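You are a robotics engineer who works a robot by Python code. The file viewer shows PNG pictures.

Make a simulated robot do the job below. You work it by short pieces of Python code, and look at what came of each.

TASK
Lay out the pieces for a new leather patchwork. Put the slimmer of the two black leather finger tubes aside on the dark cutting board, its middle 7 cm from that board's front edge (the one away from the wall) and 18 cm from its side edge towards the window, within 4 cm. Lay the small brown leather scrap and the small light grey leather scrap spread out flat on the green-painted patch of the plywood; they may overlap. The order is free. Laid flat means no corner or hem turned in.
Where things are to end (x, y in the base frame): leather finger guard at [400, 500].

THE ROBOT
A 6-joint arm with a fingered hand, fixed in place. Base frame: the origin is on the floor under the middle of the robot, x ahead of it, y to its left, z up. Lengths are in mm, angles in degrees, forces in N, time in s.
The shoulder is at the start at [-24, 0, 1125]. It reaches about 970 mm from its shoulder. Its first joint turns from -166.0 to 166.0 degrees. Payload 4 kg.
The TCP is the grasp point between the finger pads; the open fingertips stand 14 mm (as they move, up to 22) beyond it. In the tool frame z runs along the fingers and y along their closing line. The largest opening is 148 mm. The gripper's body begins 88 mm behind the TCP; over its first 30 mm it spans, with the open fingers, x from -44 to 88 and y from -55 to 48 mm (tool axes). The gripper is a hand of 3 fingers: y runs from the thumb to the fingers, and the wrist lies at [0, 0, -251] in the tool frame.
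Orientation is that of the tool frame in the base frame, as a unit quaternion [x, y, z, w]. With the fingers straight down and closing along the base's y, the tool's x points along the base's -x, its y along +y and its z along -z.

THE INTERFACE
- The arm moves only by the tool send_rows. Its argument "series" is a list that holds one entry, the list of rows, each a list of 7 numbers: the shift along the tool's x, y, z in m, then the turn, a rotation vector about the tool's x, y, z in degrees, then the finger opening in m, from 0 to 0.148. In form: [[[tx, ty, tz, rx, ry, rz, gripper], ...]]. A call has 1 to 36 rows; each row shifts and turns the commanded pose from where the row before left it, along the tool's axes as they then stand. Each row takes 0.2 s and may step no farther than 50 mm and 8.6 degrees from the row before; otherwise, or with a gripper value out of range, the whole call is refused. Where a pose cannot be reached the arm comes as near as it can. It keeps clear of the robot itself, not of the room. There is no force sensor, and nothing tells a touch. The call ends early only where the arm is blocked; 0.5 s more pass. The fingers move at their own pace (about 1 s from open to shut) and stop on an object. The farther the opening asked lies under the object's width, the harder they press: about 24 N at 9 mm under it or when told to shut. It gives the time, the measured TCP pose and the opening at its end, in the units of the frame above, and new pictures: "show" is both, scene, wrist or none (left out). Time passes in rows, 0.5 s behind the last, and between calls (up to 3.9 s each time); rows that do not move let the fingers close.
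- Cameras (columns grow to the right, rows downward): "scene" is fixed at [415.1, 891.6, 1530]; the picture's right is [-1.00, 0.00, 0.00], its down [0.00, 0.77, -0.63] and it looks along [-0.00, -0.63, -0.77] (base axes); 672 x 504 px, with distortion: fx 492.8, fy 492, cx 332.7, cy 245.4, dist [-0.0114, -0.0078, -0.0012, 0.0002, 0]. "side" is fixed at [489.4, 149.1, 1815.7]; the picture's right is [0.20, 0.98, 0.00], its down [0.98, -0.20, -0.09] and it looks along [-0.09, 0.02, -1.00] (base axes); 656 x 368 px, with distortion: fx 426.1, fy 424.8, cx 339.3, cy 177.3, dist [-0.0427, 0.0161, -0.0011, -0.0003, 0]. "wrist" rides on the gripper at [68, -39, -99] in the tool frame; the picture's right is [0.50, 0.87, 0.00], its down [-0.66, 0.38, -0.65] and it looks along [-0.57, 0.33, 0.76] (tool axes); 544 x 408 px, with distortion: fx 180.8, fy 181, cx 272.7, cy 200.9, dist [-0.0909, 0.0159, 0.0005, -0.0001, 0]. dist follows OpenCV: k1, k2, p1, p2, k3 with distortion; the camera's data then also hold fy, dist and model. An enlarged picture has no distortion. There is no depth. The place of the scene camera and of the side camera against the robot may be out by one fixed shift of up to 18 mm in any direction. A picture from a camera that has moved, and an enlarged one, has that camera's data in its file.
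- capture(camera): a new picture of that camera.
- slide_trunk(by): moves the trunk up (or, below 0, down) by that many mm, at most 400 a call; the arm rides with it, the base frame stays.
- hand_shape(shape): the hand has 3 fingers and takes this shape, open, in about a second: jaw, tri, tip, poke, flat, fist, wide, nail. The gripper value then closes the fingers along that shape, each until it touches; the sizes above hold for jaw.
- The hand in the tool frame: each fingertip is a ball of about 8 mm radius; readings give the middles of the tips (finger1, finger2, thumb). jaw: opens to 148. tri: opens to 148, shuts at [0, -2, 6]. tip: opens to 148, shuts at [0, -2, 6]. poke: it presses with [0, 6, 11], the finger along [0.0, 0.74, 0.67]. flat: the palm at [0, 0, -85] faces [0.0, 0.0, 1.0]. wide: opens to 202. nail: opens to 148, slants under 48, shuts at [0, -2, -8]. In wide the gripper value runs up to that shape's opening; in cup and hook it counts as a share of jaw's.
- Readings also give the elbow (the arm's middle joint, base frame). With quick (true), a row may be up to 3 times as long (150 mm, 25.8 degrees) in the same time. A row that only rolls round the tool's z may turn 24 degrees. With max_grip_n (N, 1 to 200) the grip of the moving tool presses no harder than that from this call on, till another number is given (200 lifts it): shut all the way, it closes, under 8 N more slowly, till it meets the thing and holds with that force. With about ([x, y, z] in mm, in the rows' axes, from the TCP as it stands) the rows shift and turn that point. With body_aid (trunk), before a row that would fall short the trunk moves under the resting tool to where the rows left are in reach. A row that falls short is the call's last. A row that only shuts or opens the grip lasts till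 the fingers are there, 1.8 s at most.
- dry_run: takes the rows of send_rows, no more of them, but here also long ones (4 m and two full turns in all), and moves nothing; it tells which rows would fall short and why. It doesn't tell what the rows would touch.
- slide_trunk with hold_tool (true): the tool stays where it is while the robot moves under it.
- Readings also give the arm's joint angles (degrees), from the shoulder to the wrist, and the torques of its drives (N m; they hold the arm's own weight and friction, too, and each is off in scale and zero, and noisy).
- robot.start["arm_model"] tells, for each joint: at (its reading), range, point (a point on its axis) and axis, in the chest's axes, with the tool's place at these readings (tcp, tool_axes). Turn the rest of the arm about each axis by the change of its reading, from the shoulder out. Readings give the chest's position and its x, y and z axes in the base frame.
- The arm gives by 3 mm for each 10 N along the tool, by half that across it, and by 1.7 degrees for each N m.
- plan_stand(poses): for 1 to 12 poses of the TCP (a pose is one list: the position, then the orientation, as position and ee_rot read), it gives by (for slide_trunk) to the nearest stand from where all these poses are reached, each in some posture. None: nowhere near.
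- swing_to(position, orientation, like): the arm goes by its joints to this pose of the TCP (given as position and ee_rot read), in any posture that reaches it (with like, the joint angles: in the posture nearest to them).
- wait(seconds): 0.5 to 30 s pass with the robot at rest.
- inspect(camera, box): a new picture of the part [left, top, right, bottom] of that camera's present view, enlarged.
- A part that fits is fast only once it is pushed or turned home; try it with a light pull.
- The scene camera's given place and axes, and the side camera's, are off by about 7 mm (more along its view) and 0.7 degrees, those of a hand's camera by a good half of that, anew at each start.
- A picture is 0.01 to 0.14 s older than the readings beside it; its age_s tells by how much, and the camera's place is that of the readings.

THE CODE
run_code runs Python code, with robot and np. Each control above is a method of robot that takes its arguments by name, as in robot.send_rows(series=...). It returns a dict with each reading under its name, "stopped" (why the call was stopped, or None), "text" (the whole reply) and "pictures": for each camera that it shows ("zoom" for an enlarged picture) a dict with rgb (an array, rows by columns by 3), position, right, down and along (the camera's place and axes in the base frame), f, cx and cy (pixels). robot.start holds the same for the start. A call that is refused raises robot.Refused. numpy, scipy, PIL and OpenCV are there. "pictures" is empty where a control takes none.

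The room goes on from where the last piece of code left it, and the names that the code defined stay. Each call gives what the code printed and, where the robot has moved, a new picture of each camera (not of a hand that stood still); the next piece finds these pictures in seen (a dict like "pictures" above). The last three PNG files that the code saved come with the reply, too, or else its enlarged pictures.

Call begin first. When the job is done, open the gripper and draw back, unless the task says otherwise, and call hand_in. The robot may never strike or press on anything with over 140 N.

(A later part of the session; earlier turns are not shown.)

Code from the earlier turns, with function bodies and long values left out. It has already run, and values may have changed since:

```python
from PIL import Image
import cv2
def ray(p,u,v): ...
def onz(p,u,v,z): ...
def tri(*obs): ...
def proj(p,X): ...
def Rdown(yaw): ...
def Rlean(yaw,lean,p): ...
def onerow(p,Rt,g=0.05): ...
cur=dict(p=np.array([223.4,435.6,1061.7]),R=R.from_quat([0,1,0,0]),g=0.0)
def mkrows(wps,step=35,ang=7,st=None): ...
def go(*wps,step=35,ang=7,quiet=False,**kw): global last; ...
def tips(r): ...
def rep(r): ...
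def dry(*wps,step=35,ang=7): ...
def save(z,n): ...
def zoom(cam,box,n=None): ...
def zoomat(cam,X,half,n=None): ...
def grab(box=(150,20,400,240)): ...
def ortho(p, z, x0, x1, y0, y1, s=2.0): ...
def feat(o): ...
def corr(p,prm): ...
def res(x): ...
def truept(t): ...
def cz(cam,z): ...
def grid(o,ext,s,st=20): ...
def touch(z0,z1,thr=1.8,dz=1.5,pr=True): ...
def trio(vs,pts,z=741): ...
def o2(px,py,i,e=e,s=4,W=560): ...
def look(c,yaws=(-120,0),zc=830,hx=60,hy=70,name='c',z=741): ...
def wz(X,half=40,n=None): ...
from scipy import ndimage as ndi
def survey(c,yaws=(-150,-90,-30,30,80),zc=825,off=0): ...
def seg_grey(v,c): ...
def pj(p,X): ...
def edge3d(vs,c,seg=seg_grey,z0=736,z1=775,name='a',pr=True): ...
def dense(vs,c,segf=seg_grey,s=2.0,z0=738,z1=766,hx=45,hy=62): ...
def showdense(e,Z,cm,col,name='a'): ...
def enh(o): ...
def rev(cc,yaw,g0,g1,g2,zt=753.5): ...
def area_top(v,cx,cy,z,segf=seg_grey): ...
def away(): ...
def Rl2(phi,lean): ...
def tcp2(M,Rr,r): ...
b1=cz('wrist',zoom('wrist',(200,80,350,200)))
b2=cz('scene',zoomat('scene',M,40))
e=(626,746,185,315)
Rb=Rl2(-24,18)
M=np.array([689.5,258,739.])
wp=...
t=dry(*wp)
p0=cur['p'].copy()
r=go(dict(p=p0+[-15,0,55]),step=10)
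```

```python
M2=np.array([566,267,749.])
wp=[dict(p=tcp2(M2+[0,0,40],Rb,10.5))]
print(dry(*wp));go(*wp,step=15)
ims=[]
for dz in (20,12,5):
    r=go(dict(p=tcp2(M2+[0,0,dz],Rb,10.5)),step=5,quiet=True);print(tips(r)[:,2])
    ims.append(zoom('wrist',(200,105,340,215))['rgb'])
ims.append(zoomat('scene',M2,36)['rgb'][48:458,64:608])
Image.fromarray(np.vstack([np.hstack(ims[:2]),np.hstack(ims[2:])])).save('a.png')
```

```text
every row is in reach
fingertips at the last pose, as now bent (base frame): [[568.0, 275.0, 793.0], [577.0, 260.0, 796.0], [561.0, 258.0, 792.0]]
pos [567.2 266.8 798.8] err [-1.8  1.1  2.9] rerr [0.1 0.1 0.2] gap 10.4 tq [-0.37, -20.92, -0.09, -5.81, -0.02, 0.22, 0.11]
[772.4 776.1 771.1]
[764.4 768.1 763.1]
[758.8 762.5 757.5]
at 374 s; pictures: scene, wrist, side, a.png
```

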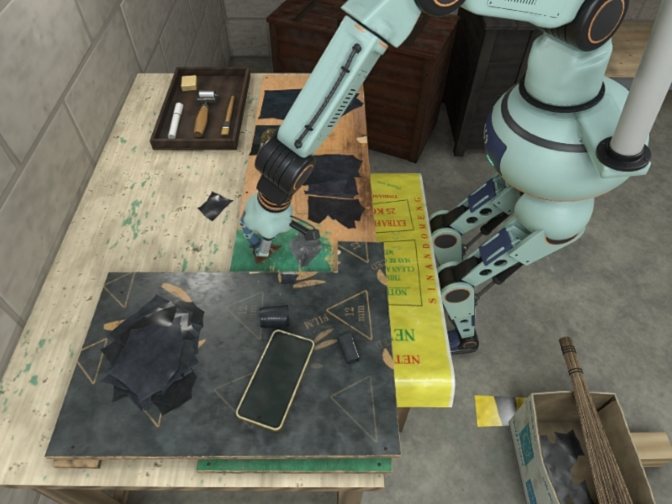

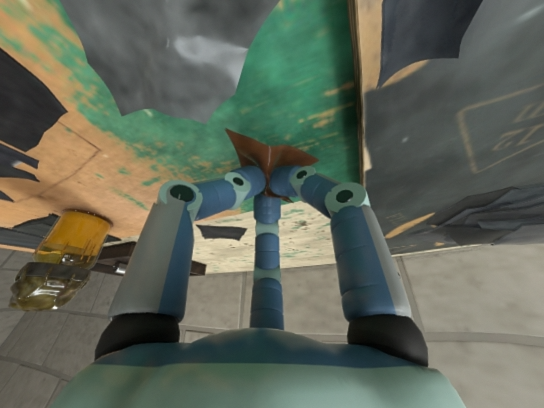

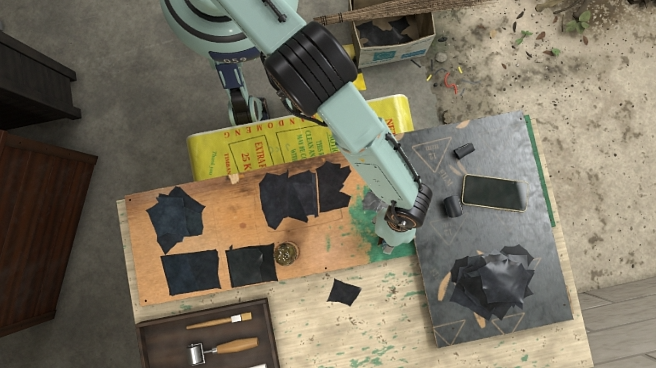

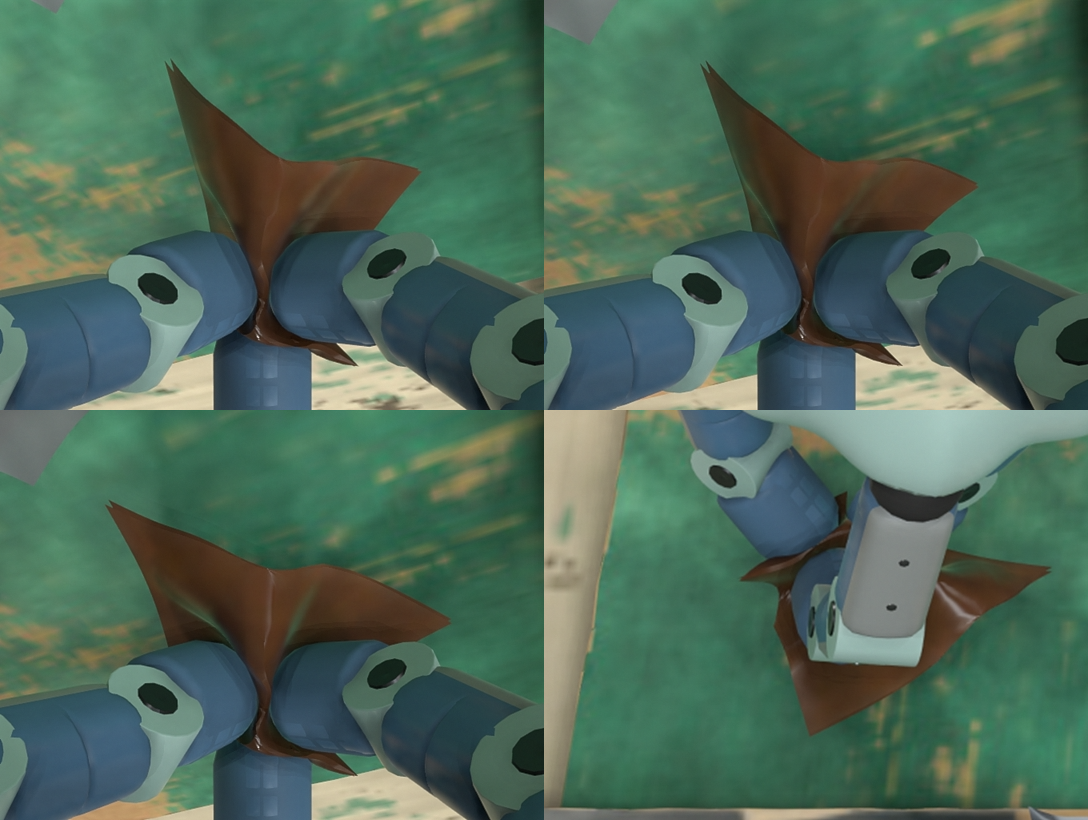

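```python
ims=[]
r=go(dict(p=tcp2(M2+[0,0,-3],Rb,10.5)),step=3);print(tips(r)[:,2])
for g in (0.018,0.027,0.035):
    rr=7.5+g*1000*0.52
    r=go(dict(p=tcp2(M2+[0,0,-2.5],Rb,rr),g=g,ramp=True,n=3));print(g,tips(r).ravel())
    ims.append(zoom('wrist',(200,105,340,215))['rgb'])
go(dict(p=cur['p']+[0,0,22]),step=4,quiet=True)
ims.append(zoom('wrist',(200,105,340,215))['rgb'])
Image.fromarray(np.vstack([np.hstack(ims[:2]),np.hstack(ims[2:])])).save('b.png')
def seg_brown(v,c):
    im=cv2.GaussianBlur(v['rgb'],(0,0),0.8).astype(float);r_,g_,b_=im[...,0],im[...,1],im[...,2]
    m=((r_>g_*1.04)&(g_<105))|((r_>g_*1.0)&(b_>g_*0.88)&(r_>b_*1.05))
    m=ndi.binary_opening(m,iterations=2);lab,n=ndi.label(m);u,w=proj(v,c)[0].astype(int)
    ids=lab[max(w-20,0):w+20,max(u-20,0):u+20].ravel();k=np.bincount(ids[ids>0]).argmax()
    return ndi.binary_fill_holes(lab==k)
cb=np.array([566,267,744.])
go(dict(p=(560,265,820),R=Rdown(-60)),ang=6,quiet=True)
vb=survey(cb,yaws=(-130,-70,-10,50));o=edge3d(vb,cb,seg=seg_brown)
zoomat('scene',(520,265,745),55,'c')
```

```text
pos [567.2 266.1 756.8] err [-1.8  0.4  3.9] rerr [0.  0.1 0.2] gap 10.4 tq [-0.58, -20.33, -0.1, -4.01, 0.07, 0.06, 0.14]
[751.4 755.1 751.8]
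pos [571.1 264.6 758.3] err [-0.7  0.2  4. ] rerr [0.  0.1 0.2] gap 19.9 tq [-0.57, -20.27, 0.06, -3.76, 0.15, 0.29, 0.13]
0.018 [571.1 281.8 749.2 588.3 257.3 758.2 559.  253.3 751.2]
pos [573.  263.1 760. ] err [-0.8 -0.4  4.9] rerr [0.1 0.2 0.2] gap 28.4 tq [0.16, -19.06, -0.17, -4.28, 0.04, 0.28, 0.15]
0.027 [572.5 285.9 751.2 593.4 253.6 760.8 557.3 248.8 751.3]
pos [574.9 263.4 760.1] err [-0.7  0.7  4.4] rerr [0.1 0.2 0.2] gap 36.7 tq [0.16, -18.98, -0.03, -4.12, 0.0, 0.3, 0.17]
0.035 [574.  289.8 750.  599.1 253.4 762.  556.2 246.8 750.5]
area 2858.686573188752 max h 20.0 mean h 6.777777777777828
at 391 s; pictures: scene, wrist, side, b.png, a.png, c.png
```

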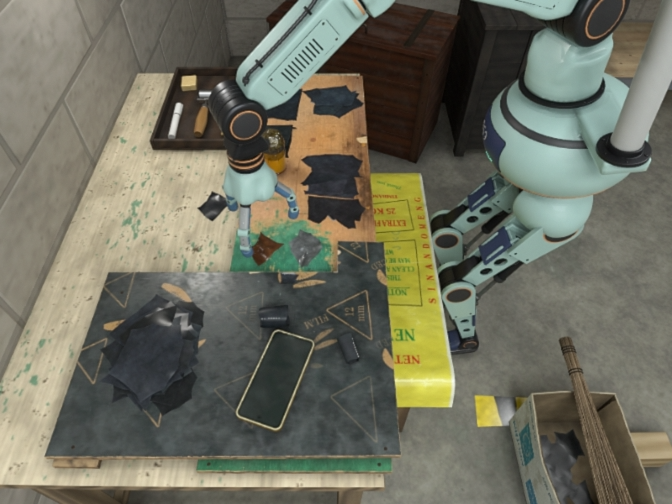

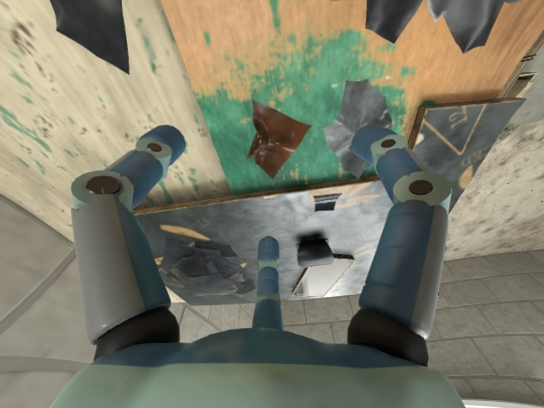

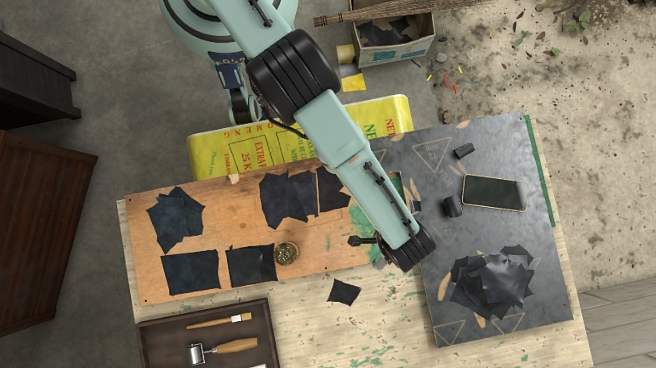

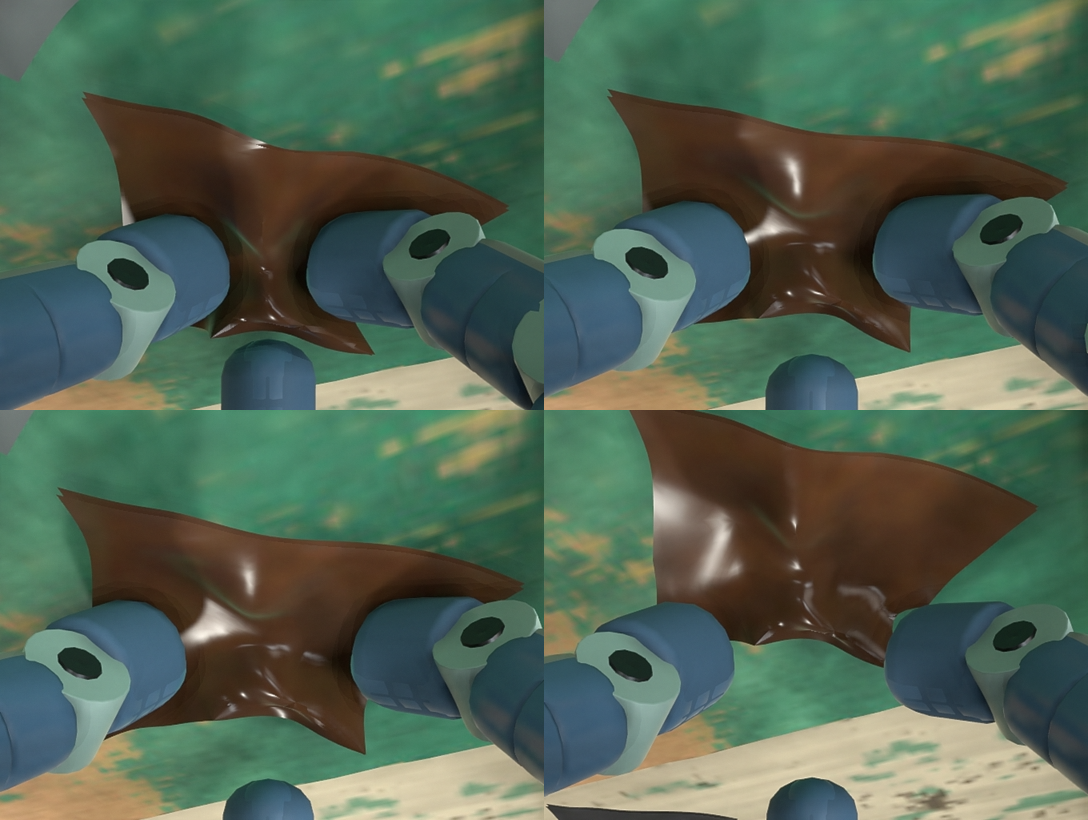

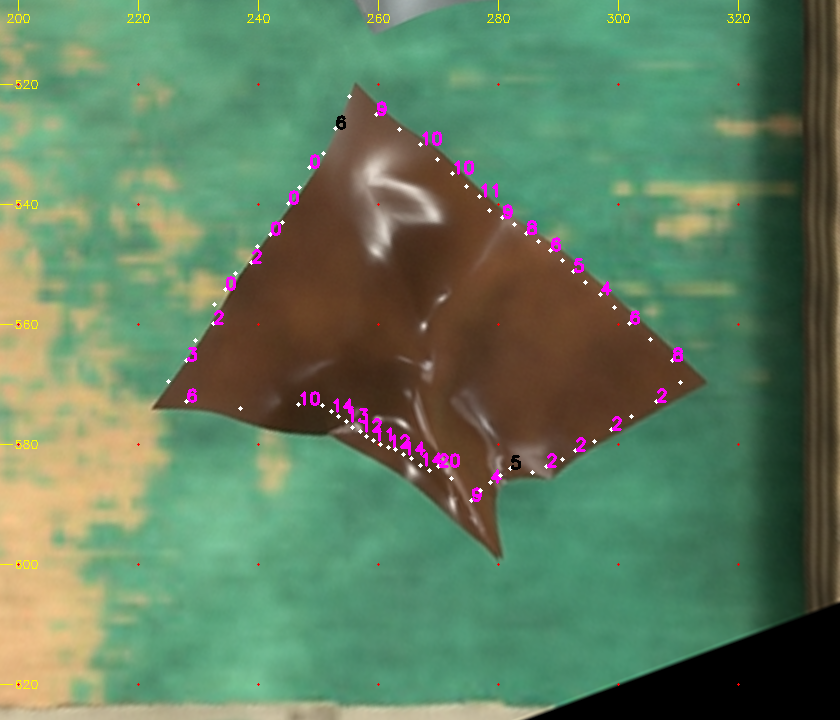

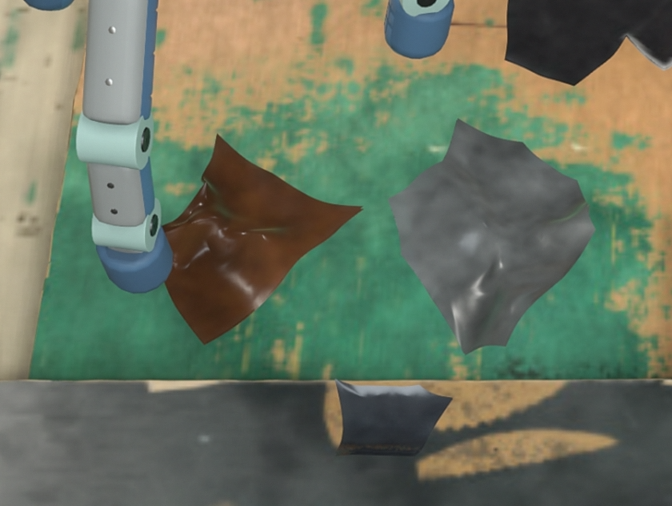

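```python
def crop(v,X,h=110,out=480):
    u,w=proj(v,X)[0];Mx=np.array([[out/(2*h),0,out/2-u*out/(2*h)],[0,out/(2*h),out/2-w*out/(2*h)]])
    return cv2.warpAffine(v['rgb'],Mx,(out,out),flags=cv2.INTER_CUBIC)
ims=[np.clip(crop(v,cb).astype(float)*1.3,0,255).astype(np.uint8) for v in vb]
Image.fromarray(np.vstack([np.hstack(ims[:2]),np.hstack(ims[2:])])).save('a.png')
for v in vb: print(v['position'])
```

```text
[583.3 343.6 927.1]
[508.2 319.4 926.9]
[490.8 244.8 926.8]
[547.3 189.5 927.1]
at 391 s; pictures: a.png
```

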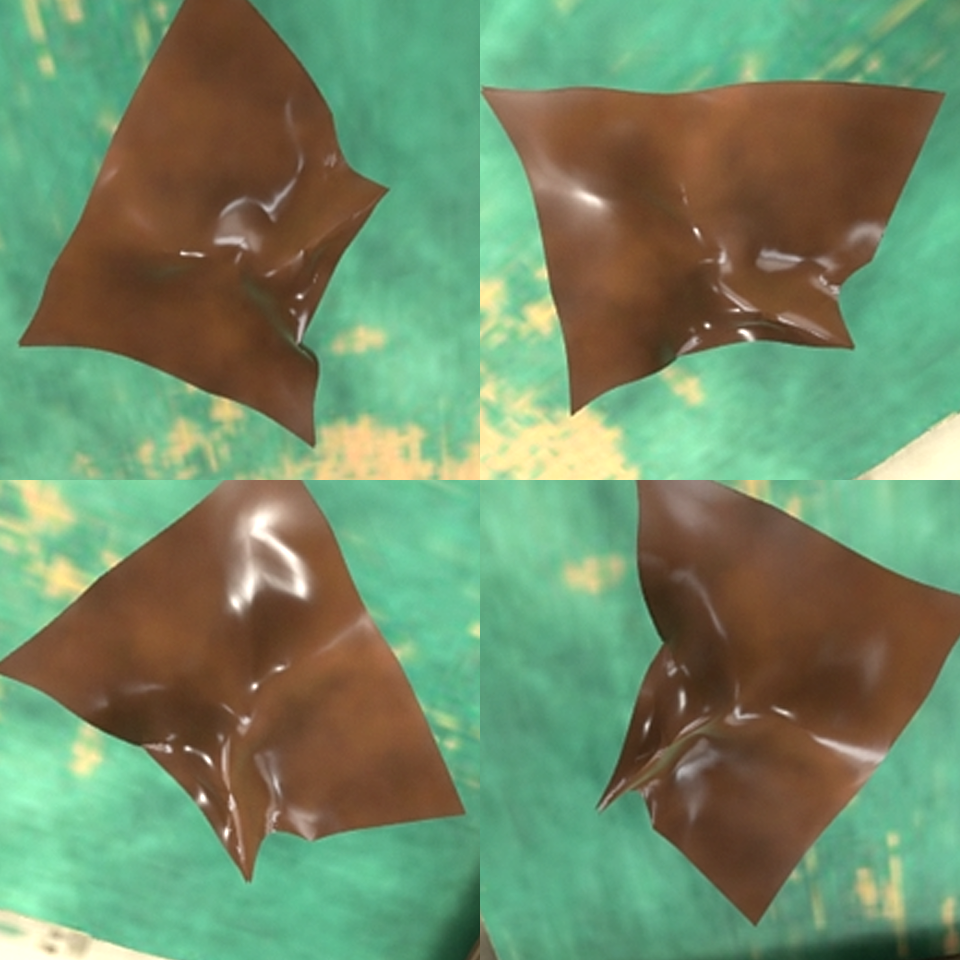

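```python
def tric(vs,X,pts,h=110,out=480):
    obs=[]
    for i,(v,p) in enumerate(zip(vs,pts)):
        if p is None: continue
        u,w=proj(v,X)[0];px=p[0]-(i%2)*out;py=p[1]-(i//2)*out
        obs.append((v,u+(px-out/2)*2*h/out,w+(py-out/2)*2*h/out))
    return tri(*obs)
for nm,p in {'far':((389,189),(854,349),(249,881),(597,808)),'-y':((315,446),(572,414),(0,672),None),'near':((19,345),(483,89),None,None),'+y':(None,(945,94),(464,813),(755,925)),'k1':((333,117),(871,261),(313,840),(655,828)),'k2':((343,160),(839,291),(271,832),None),'ridgeend':((306,345),(677,356),(143,745),(664,643)),'ctr':((245,250),(722,262),(245,720),(738,714))}.items(): print(nm,tric(vb,cb,p))
```

```text
far (array([591.8, 276.3, 754.8]), [1.0, 1.8, 1.7, 2.1])
-y (array([572.6, 223.8, 748. ]), [1.1, 1.3, 2.1])
near (array([521.4, 255.1, 747.9]), [0.2, 0.2])
+y (array([568. , 311.7, 746.4]), [1.7, 1.0, 1.5])
k1 (array([583.9, 286.5, 746. ]), [1.2, 1.6, 1.8, 2.0])
k2 (array([585.4, 279.1, 746.6]), [0.5, 1.1, 1.5])
ridgeend (array([573.7, 249.8, 752.9]), [1.7, 1.4, 2.1, 2.1])
ctr (array([565.4, 266.2, 747.1]), [1.4, 2.8, 1.6, 3.3])
at 391 s; pictures: none, as the robot has not moved
```

```python
cc=(561,267)
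go(dict(p=(*cc,800),R=Rdown(-22),g=0.02),ang=8,quiet=True)
go(dict(p=(*cc,773)),step=10,quiet=True)
ims=[]
r=go(dict(p=(*cc,763),g=0.026,ramp=True),step=3);ims.append(zoom('wrist',(200,110,340,230))['rgb'])
r=go(dict(p=(*cc,756),g=0.033,ramp=True),step=2.5);print(tips(r));ims.append(zoom('wrist',(200,110,340,230))['rgb'])
r=go(dict(p=(*cc,754.5),g=0.040,ramp=True,n=3),step=2);print(tips(r));ims.append(zoom('wrist',(200,110,340,230))['rgb'])
ims.append(zoomat('scene',cb,36)['rgb'][48:458,64:608])
Image.fromarray(np.vstack([np.hstack(ims[:2]),np.hstack(ims[2:])])).save('b.png')
go(dict(p=(*cc,780)),step=4,quiet=True)
vb=survey(cb,yaws=(-130,-70,-10,50));o=edge3d(vb,cb,seg=seg_brown)
def crops(vb,cb,name='c'):
    ims=[np.clip(crop(v,cb,130).astype(float)*1.3,0,255).astype(np.uint8) for v in vb]
    Image.fromarray(np.vstack([np.hstack(ims[:2]),np.hstack(ims[2:4])])).save(name+'.png')
crops(vb,cb)
```

```text
pos [559.6 267.7 767.1] err [-1.4  0.7  4.1] rerr [ 0.2  0.2 -0. ] gap 26.9 tq [-0.32, -22.48, -0.04, -5.71, 0.14, 0.14, 0.13]
pos [559.  267.8 759.6] err [-2.   0.8  3.6] rerr [ 0.   0.2 -0. ] gap 34.7 tq [-0.1, -22.64, -0.19, -5.24, 0.15, 0.18, 0.09]
[[544.1 288.1 753.3]
 [582.7 270.7 754.3]
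 [549.3 244.  753.6]]
pos [558.7 268.  758.5] err [-2.3  1.   4. ] rerr [ 0.2  0.2 -0. ] gap 40.6 tq [-0.44, -22.13, 0.0, -5.86, 0.12, 0.21, 0.15]
[[541.3 290.2 752.1]
 [587.6 272.7 752.5]
 [548.2 242.1 752.8]]
area 2941.7895738976076 max h 15.5 mean h 5.847222222222172
at 410 s; pictures: scene, wrist, side, b.png, a.png, c.png
```

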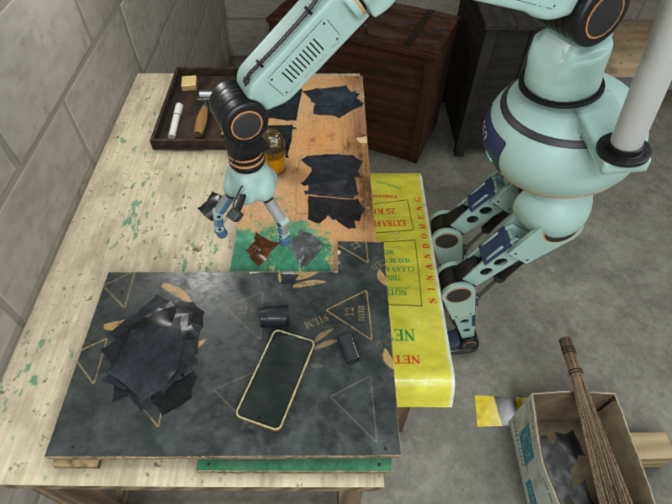

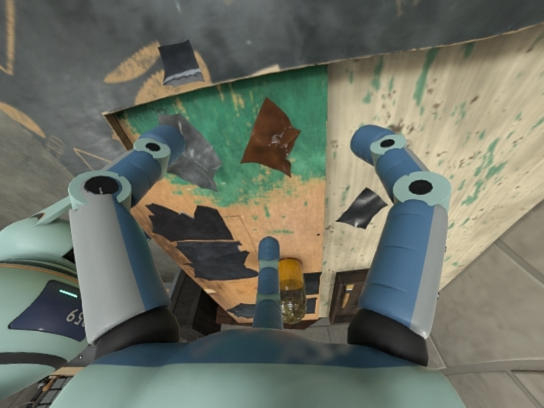

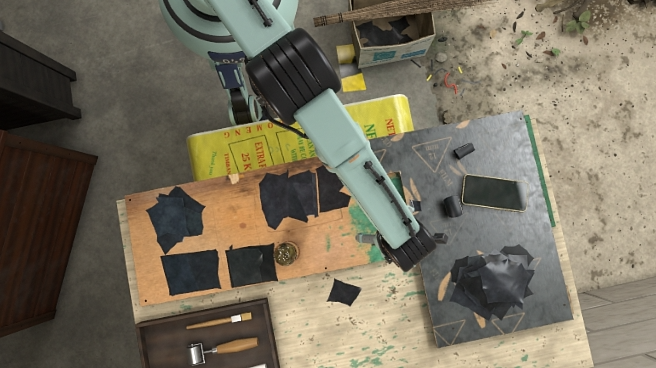

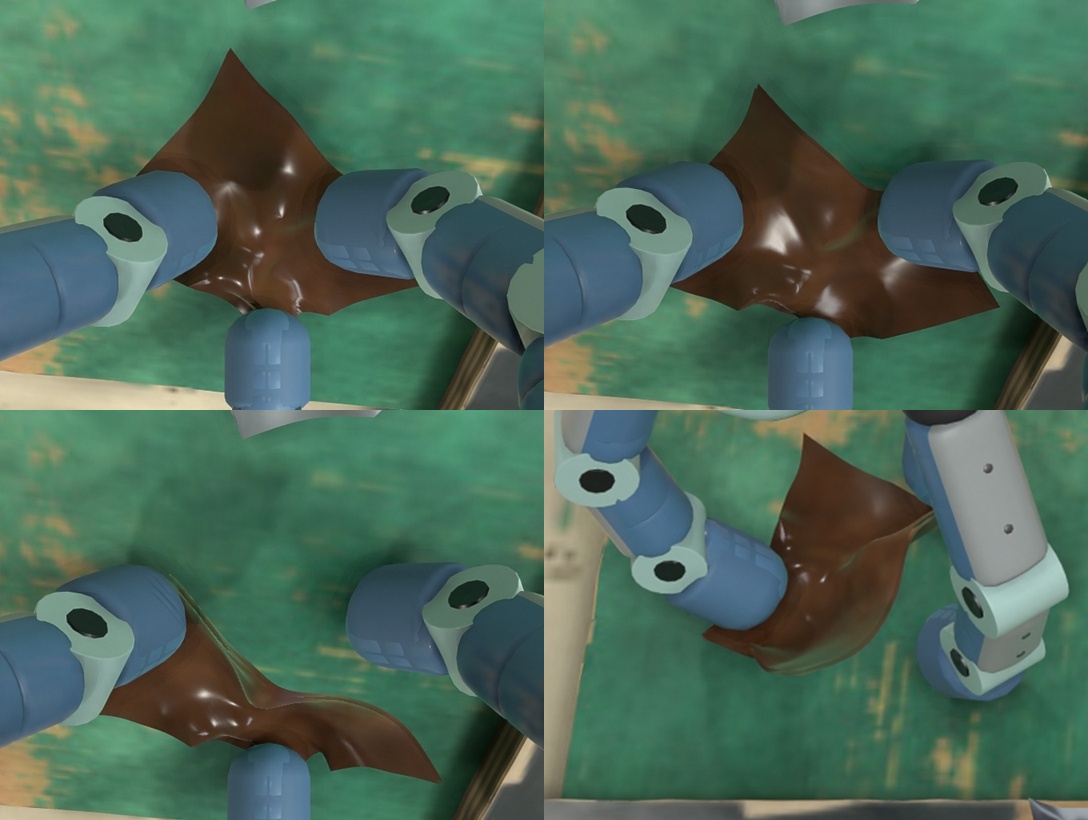

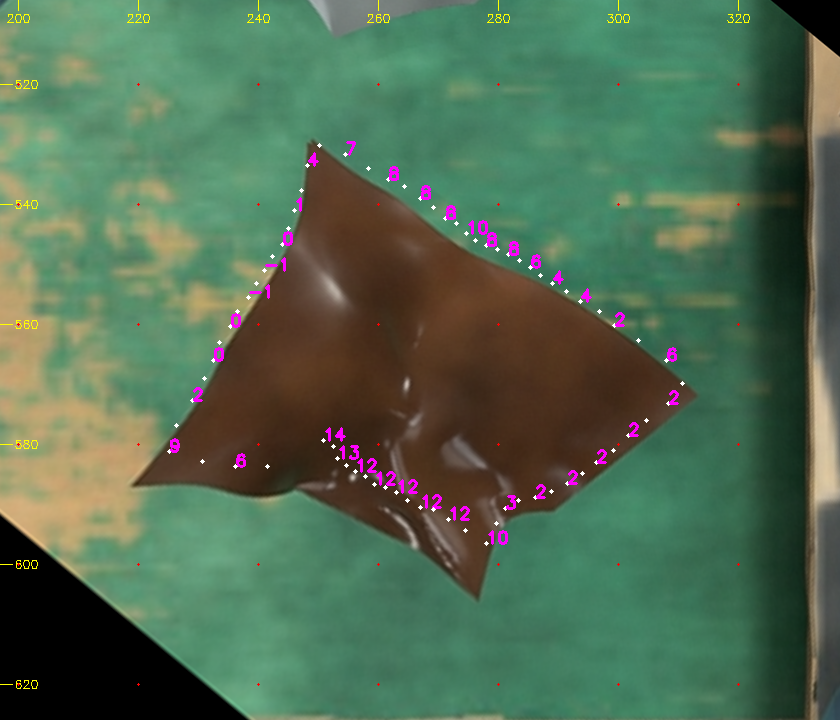

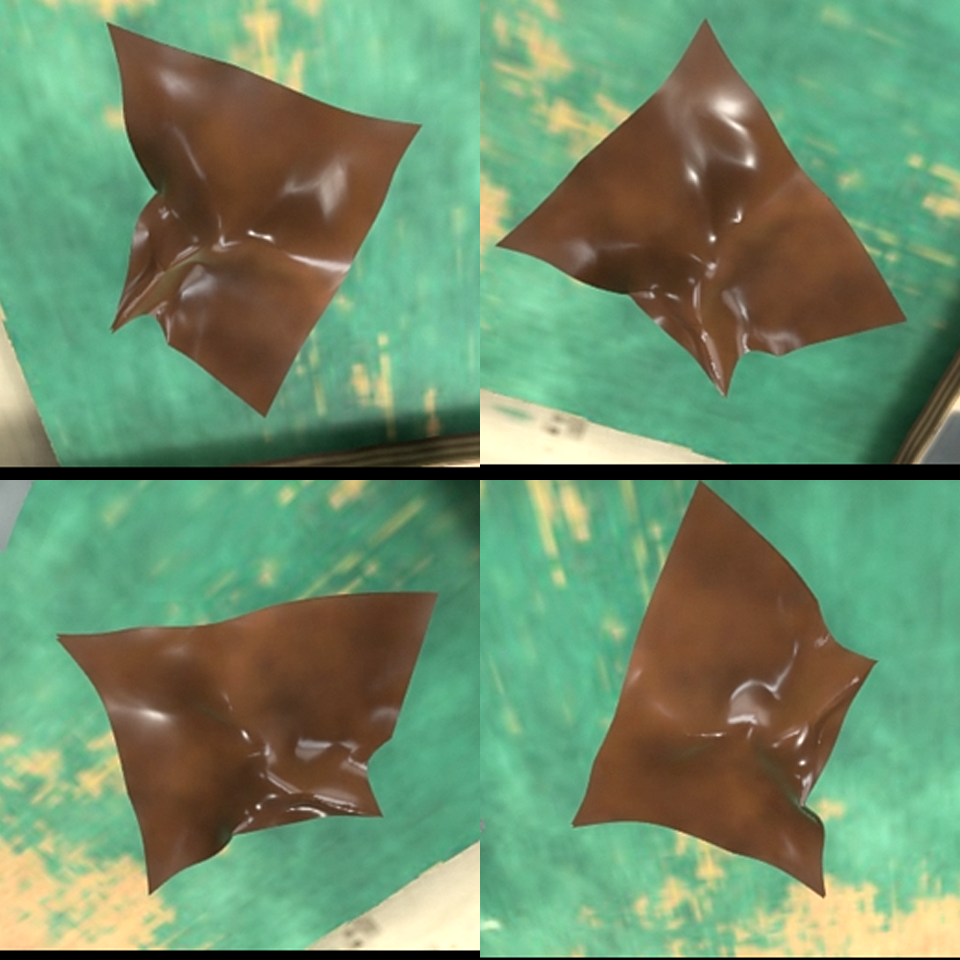

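```python
def pat(cc,yaw,g,depth=4.5,g2=None,hold=1.0,pics=None,zs=740):
    go(dict(p=(cur['p'][0],cur['p'][1],max(cur['p'][2],785))),quiet=True)
    go(dict(p=(*cc,785),R=Rdown(yaw),g=g),dict(n=2),ang=8.4,quiet=True)
    r=go(dict(p=(*cc,772)),step=8,quiet=True);err=np.array(r['position'])-cur['p']
    q=np.array([cc[0]-err[0],cc[1]-err[1]]);t0=r['joint torques'][1]
    r=go(dict(p=(*q,zs+15-err[2]),step=4),dict(p=(*q,zs+15-err[2]-depth),step=1.5),quiet=True)
    print('pat',cc,yaw,'F~%.0f'%((r['joint torques'][1]-t0)/np.hypot(cc[0]+24,cc[1])*1000),tips(r).ravel())
    if pics is not None: pics.append(zoom('wrist',(200,110,340,230))['rgb'])
    if g2 is not None:
        r=go(dict(g=g2,ramp=True,n=4),quiet=True);print('  spread',tips(r).ravel())
        if pics is not None: pics.append(zoom('wrist',(200,110,340,230))['rgb'])
    if hold: robot.wait(seconds=hold)
    go(dict(p=(*q,zs+22),step=3),dict(p=(*q,785),step=8),quiet=True)
def sheet(ims,name='b'):
    ims=list(ims)
    if len(ims)%2: ims.append(ims[0]*0)
    Image.fromarray(np.vstack([np.hstack(ims[i:i+2]) for i in range(0,len(ims),2)])).save(name+'.png')
ims=[]
pat((575,264),8,0.02,depth=5.5,pics=ims);sheet(ims)
cb=np.array([569,266,744.])
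vb=survey(cb,yaws=(-130,-70,-10,50));o=edge3d(vb,cb,seg=seg_brown);crops(vb,cb)
```

```text
pat (575, 264) 8 F~11 [556.5 271.5 749.1 588.2 275.1 750.3 576.2 247.4 750.6]
area 3062.282388245687 max h 10.0 mean h 3.6041666666666288
at 430 s; pictures: scene, wrist, side, b.png, a.png, c.png
```

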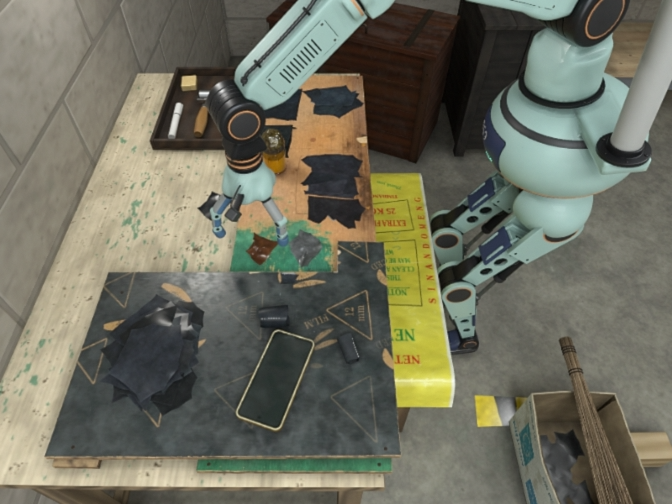

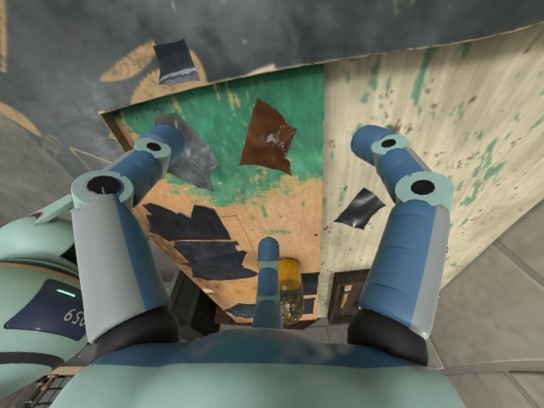

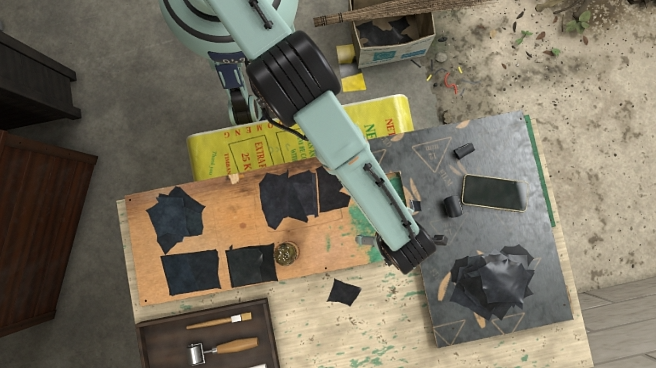

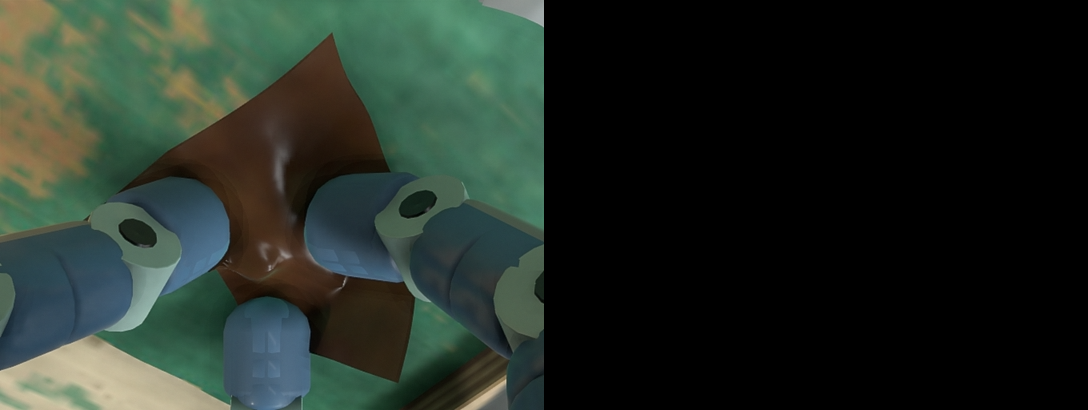

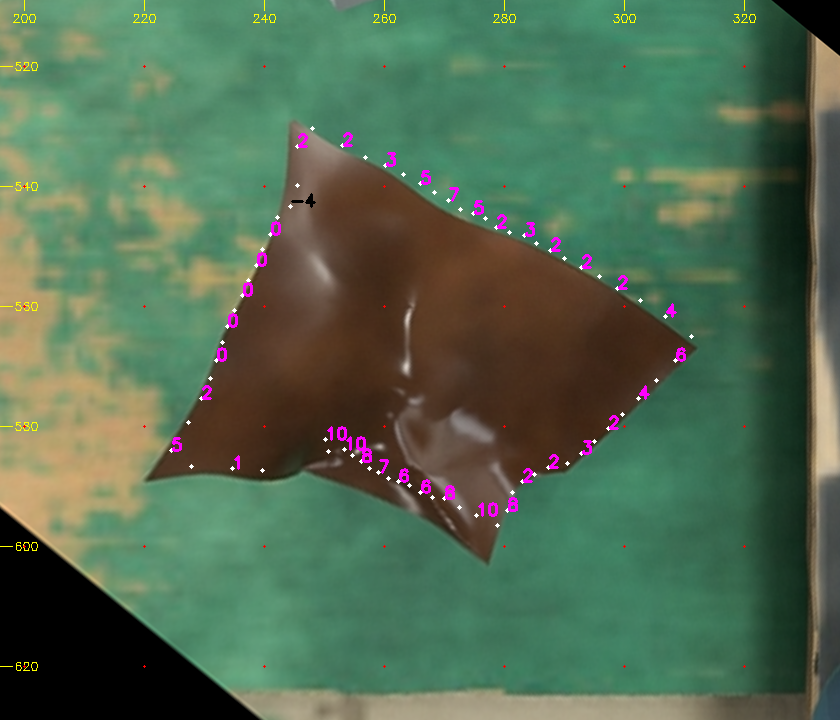

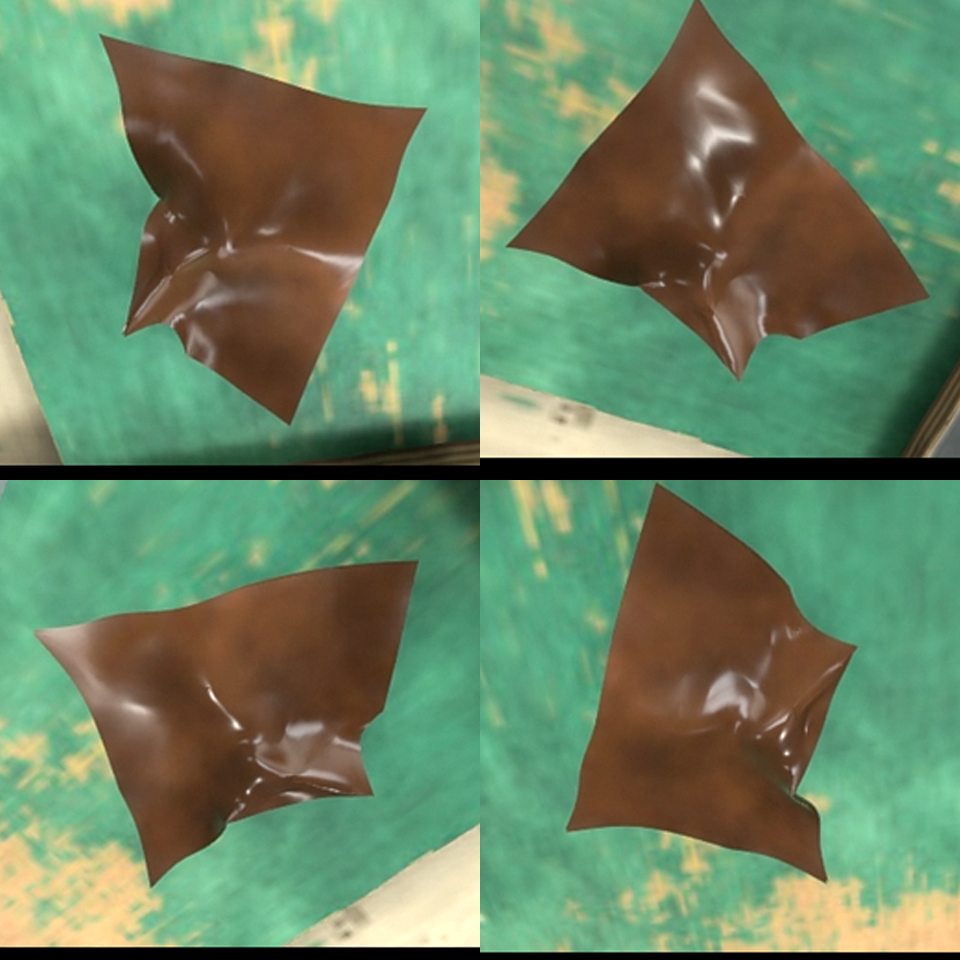

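```python
def seg_b0(v,c):
    im=cv2.GaussianBlur(v['rgb'],(0,0),0.8).astype(float);m=im[...,1]<125
    lab,n=ndi.label(m);u,w=proj(v,c)[0].astype(int);return ndi.binary_fill_holes(lab==lab[w,u])
A0b,_=area_top(b1,691,259,731,seg_b0);print('orig brown',A0b)
ims=[]
pat((572,262),12,0.02,depth=6.5,g2=0.027,pics=ims)
pat((572,268),-20,0.016,depth=6.5,pics=ims);sheet(ims)
vb=survey(cb,yaws=(-130,-70,-10,50));o=edge3d(vb,cb,seg=seg_brown);crops(vb,cb)
```

```text
orig brown 3605.48
pat (572, 262) 12 F~12 [554.  267.6 748.9 584.6 273.7 749.7 575.5 243.6 748.5]
  spread [553.7 268.5 748.8 586.6 275.8 748.9 576.  244.4 749.1]
pat (572, 268) -20 F~11 [562.  279.6 749.6 587.3 270.9 749.9 567.2 252.3 749.6]
area 3160.4524379828945 max h 11.0 mean h 3.2222222222221717
at 461 s; pictures: scene, wrist, side, b.png, a.png, c.png
```

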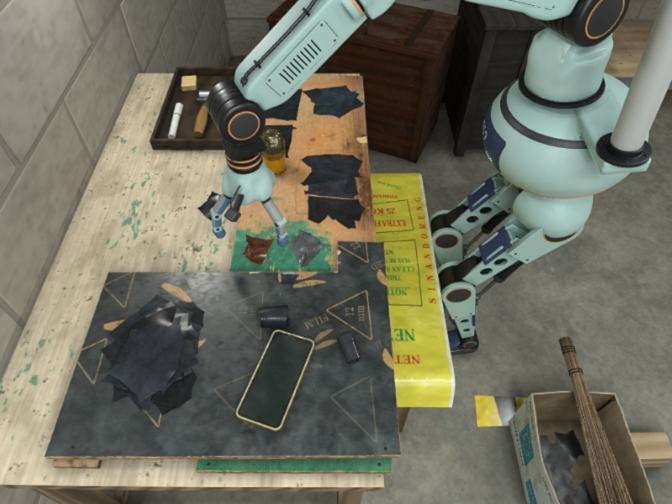

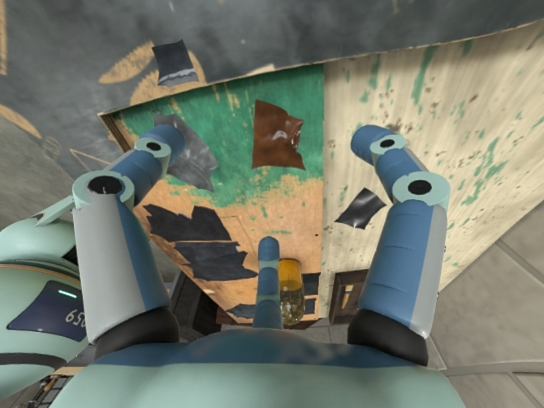

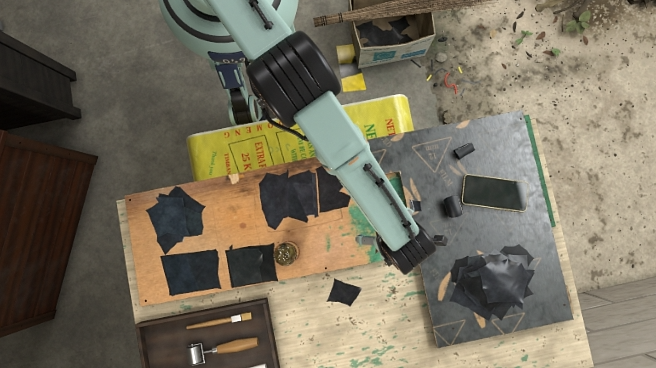

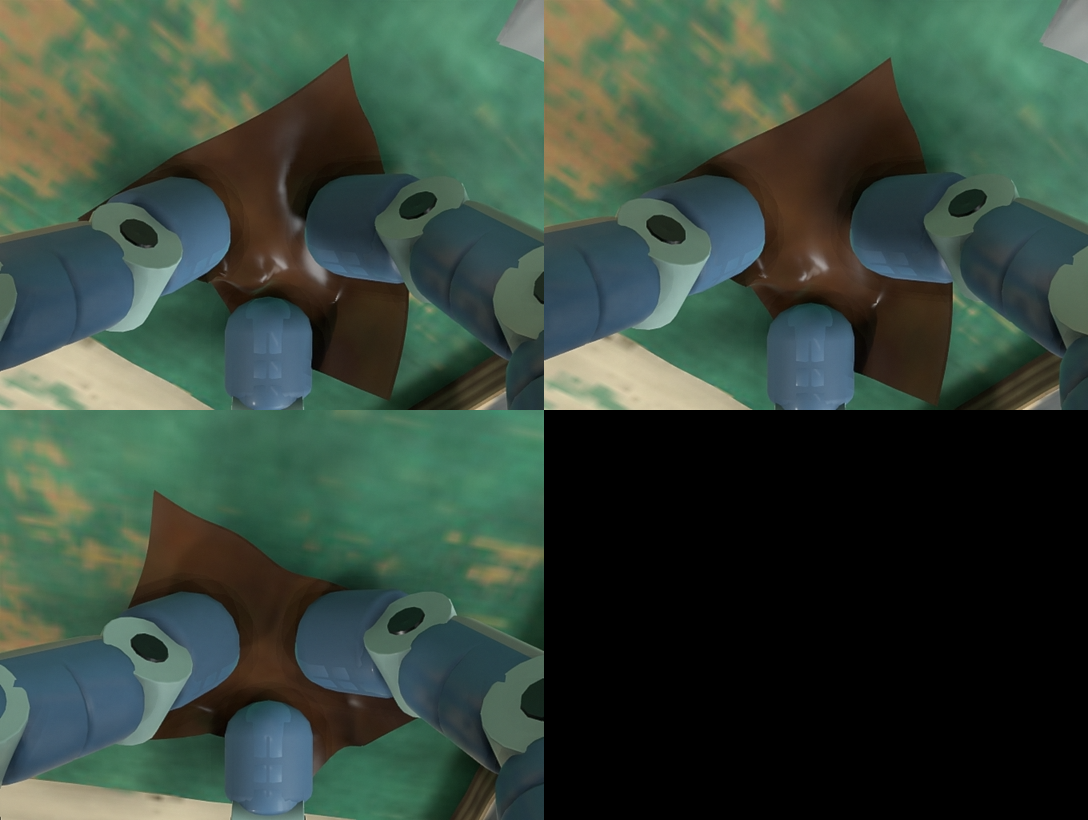

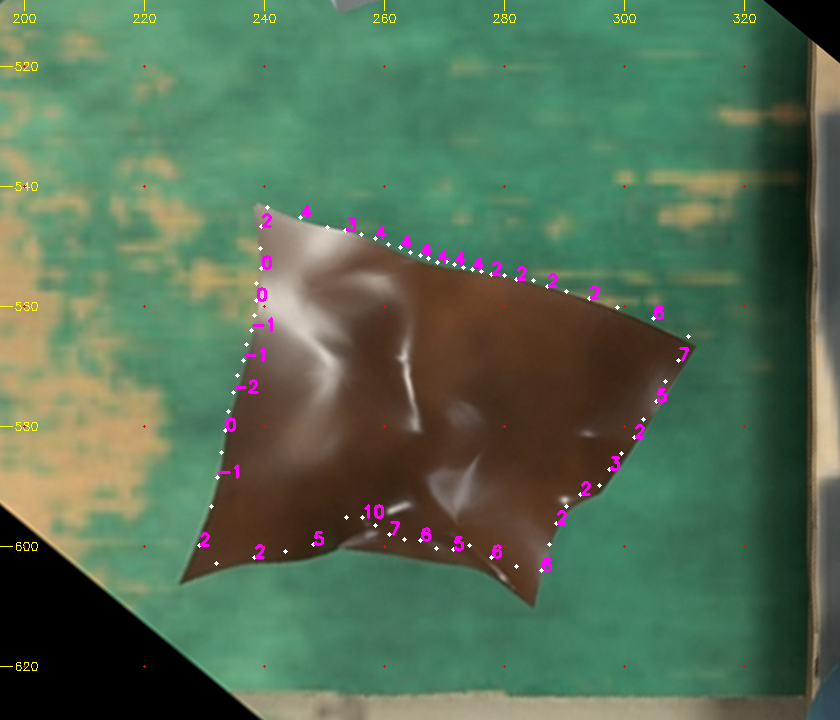

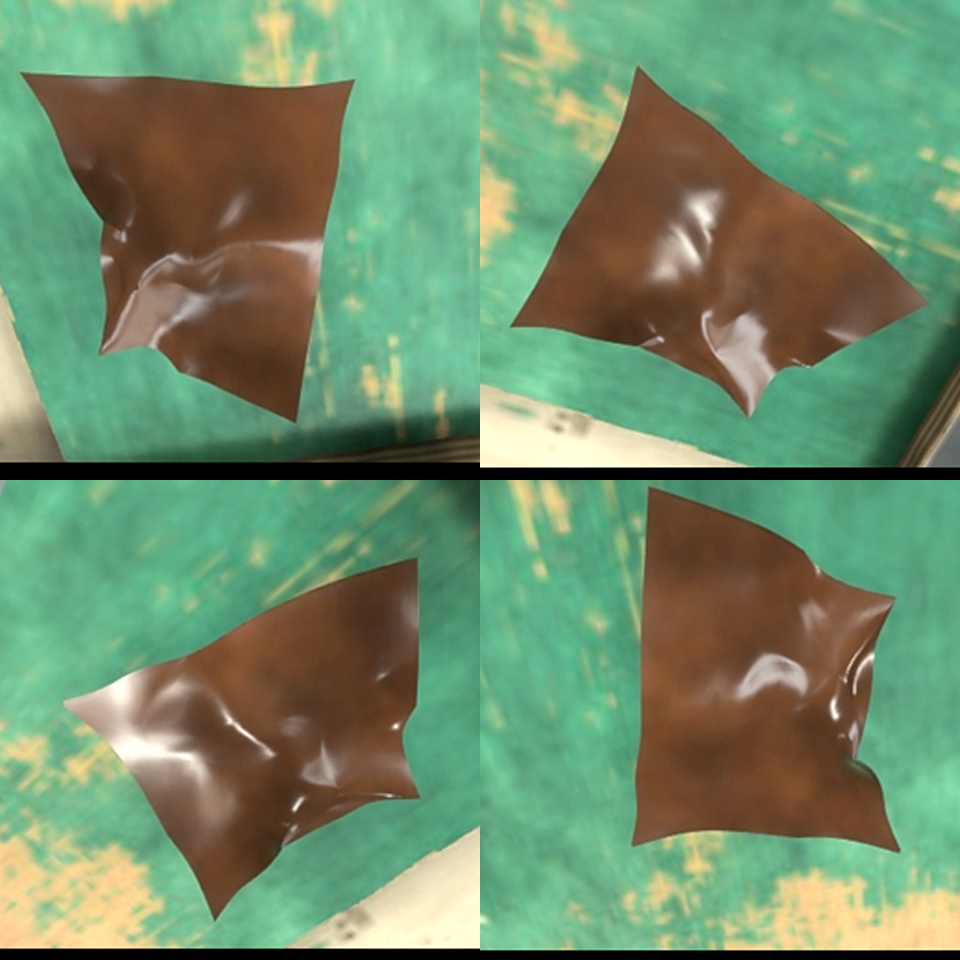

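```python
def cen(o):
    m=cv2.moments(o[:,:2].astype(np.float32));return np.array([m['m10']/m['m00'],m['m01']/m['m00'],744.])
def yaw_for(az):
    # any of the three fingers may take this azimuth; keep the yaw in -110..10
    return (az-30+110)%120-110
def autopat(o,g=0.02,inset=5,depth=6.5,g2=None,skip=()):
    cc=cen(o);h=ndi.uniform_filter1d(np.where(o[:,3]<1.2,o[:,2],741),3,mode='wrap').copy()
    for s_ in skip: h[np.linalg.norm(o[:,:2]-s_,axis=1)<8]=0
    k=h.argmax();P=o[k,:2];d=P-cc[:2];d/=np.linalg.norm(d);az=np.degrees(np.arctan2(d[1],d[0]))
    r_=7+520*g;ctr=P-d*(inset+r_)
    pat(tuple(np.round(ctr,1)),round(yaw_for(az)),g,depth=depth,g2=g2);return P
for it in range(3):
    autopat(o,g2=0.028 if it!=1 else None)
    cb=cen(o);vb=survey(cb,yaws=(-130,-70,-10,50));o=edge3d(vb,cb,seg=seg_brown);print(cen(o),o[:,0].max(),o[:,1].max())
    if o[:,0].max()>614 or o[:,1].max()>320: break
crops(vb,cb)
```

```text
pat (np.float64(575.3), np.float64(266.5)) -57 F~10 [574.2 285.1 750.2 591.2 258.8 750.2 559.7 257.3 749.7]
  spread [574.6 287.  749.4 593.  258.4 748.5 560.7 257.4 748.3]
area 3192.536645781249 max h 10.0 mean h 3.180555555555543
[571.1 277.2 744. ] 599.8203218802531 321.497231426109
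at 482 s; pictures: scene, wrist, side, a.png, c.png
```

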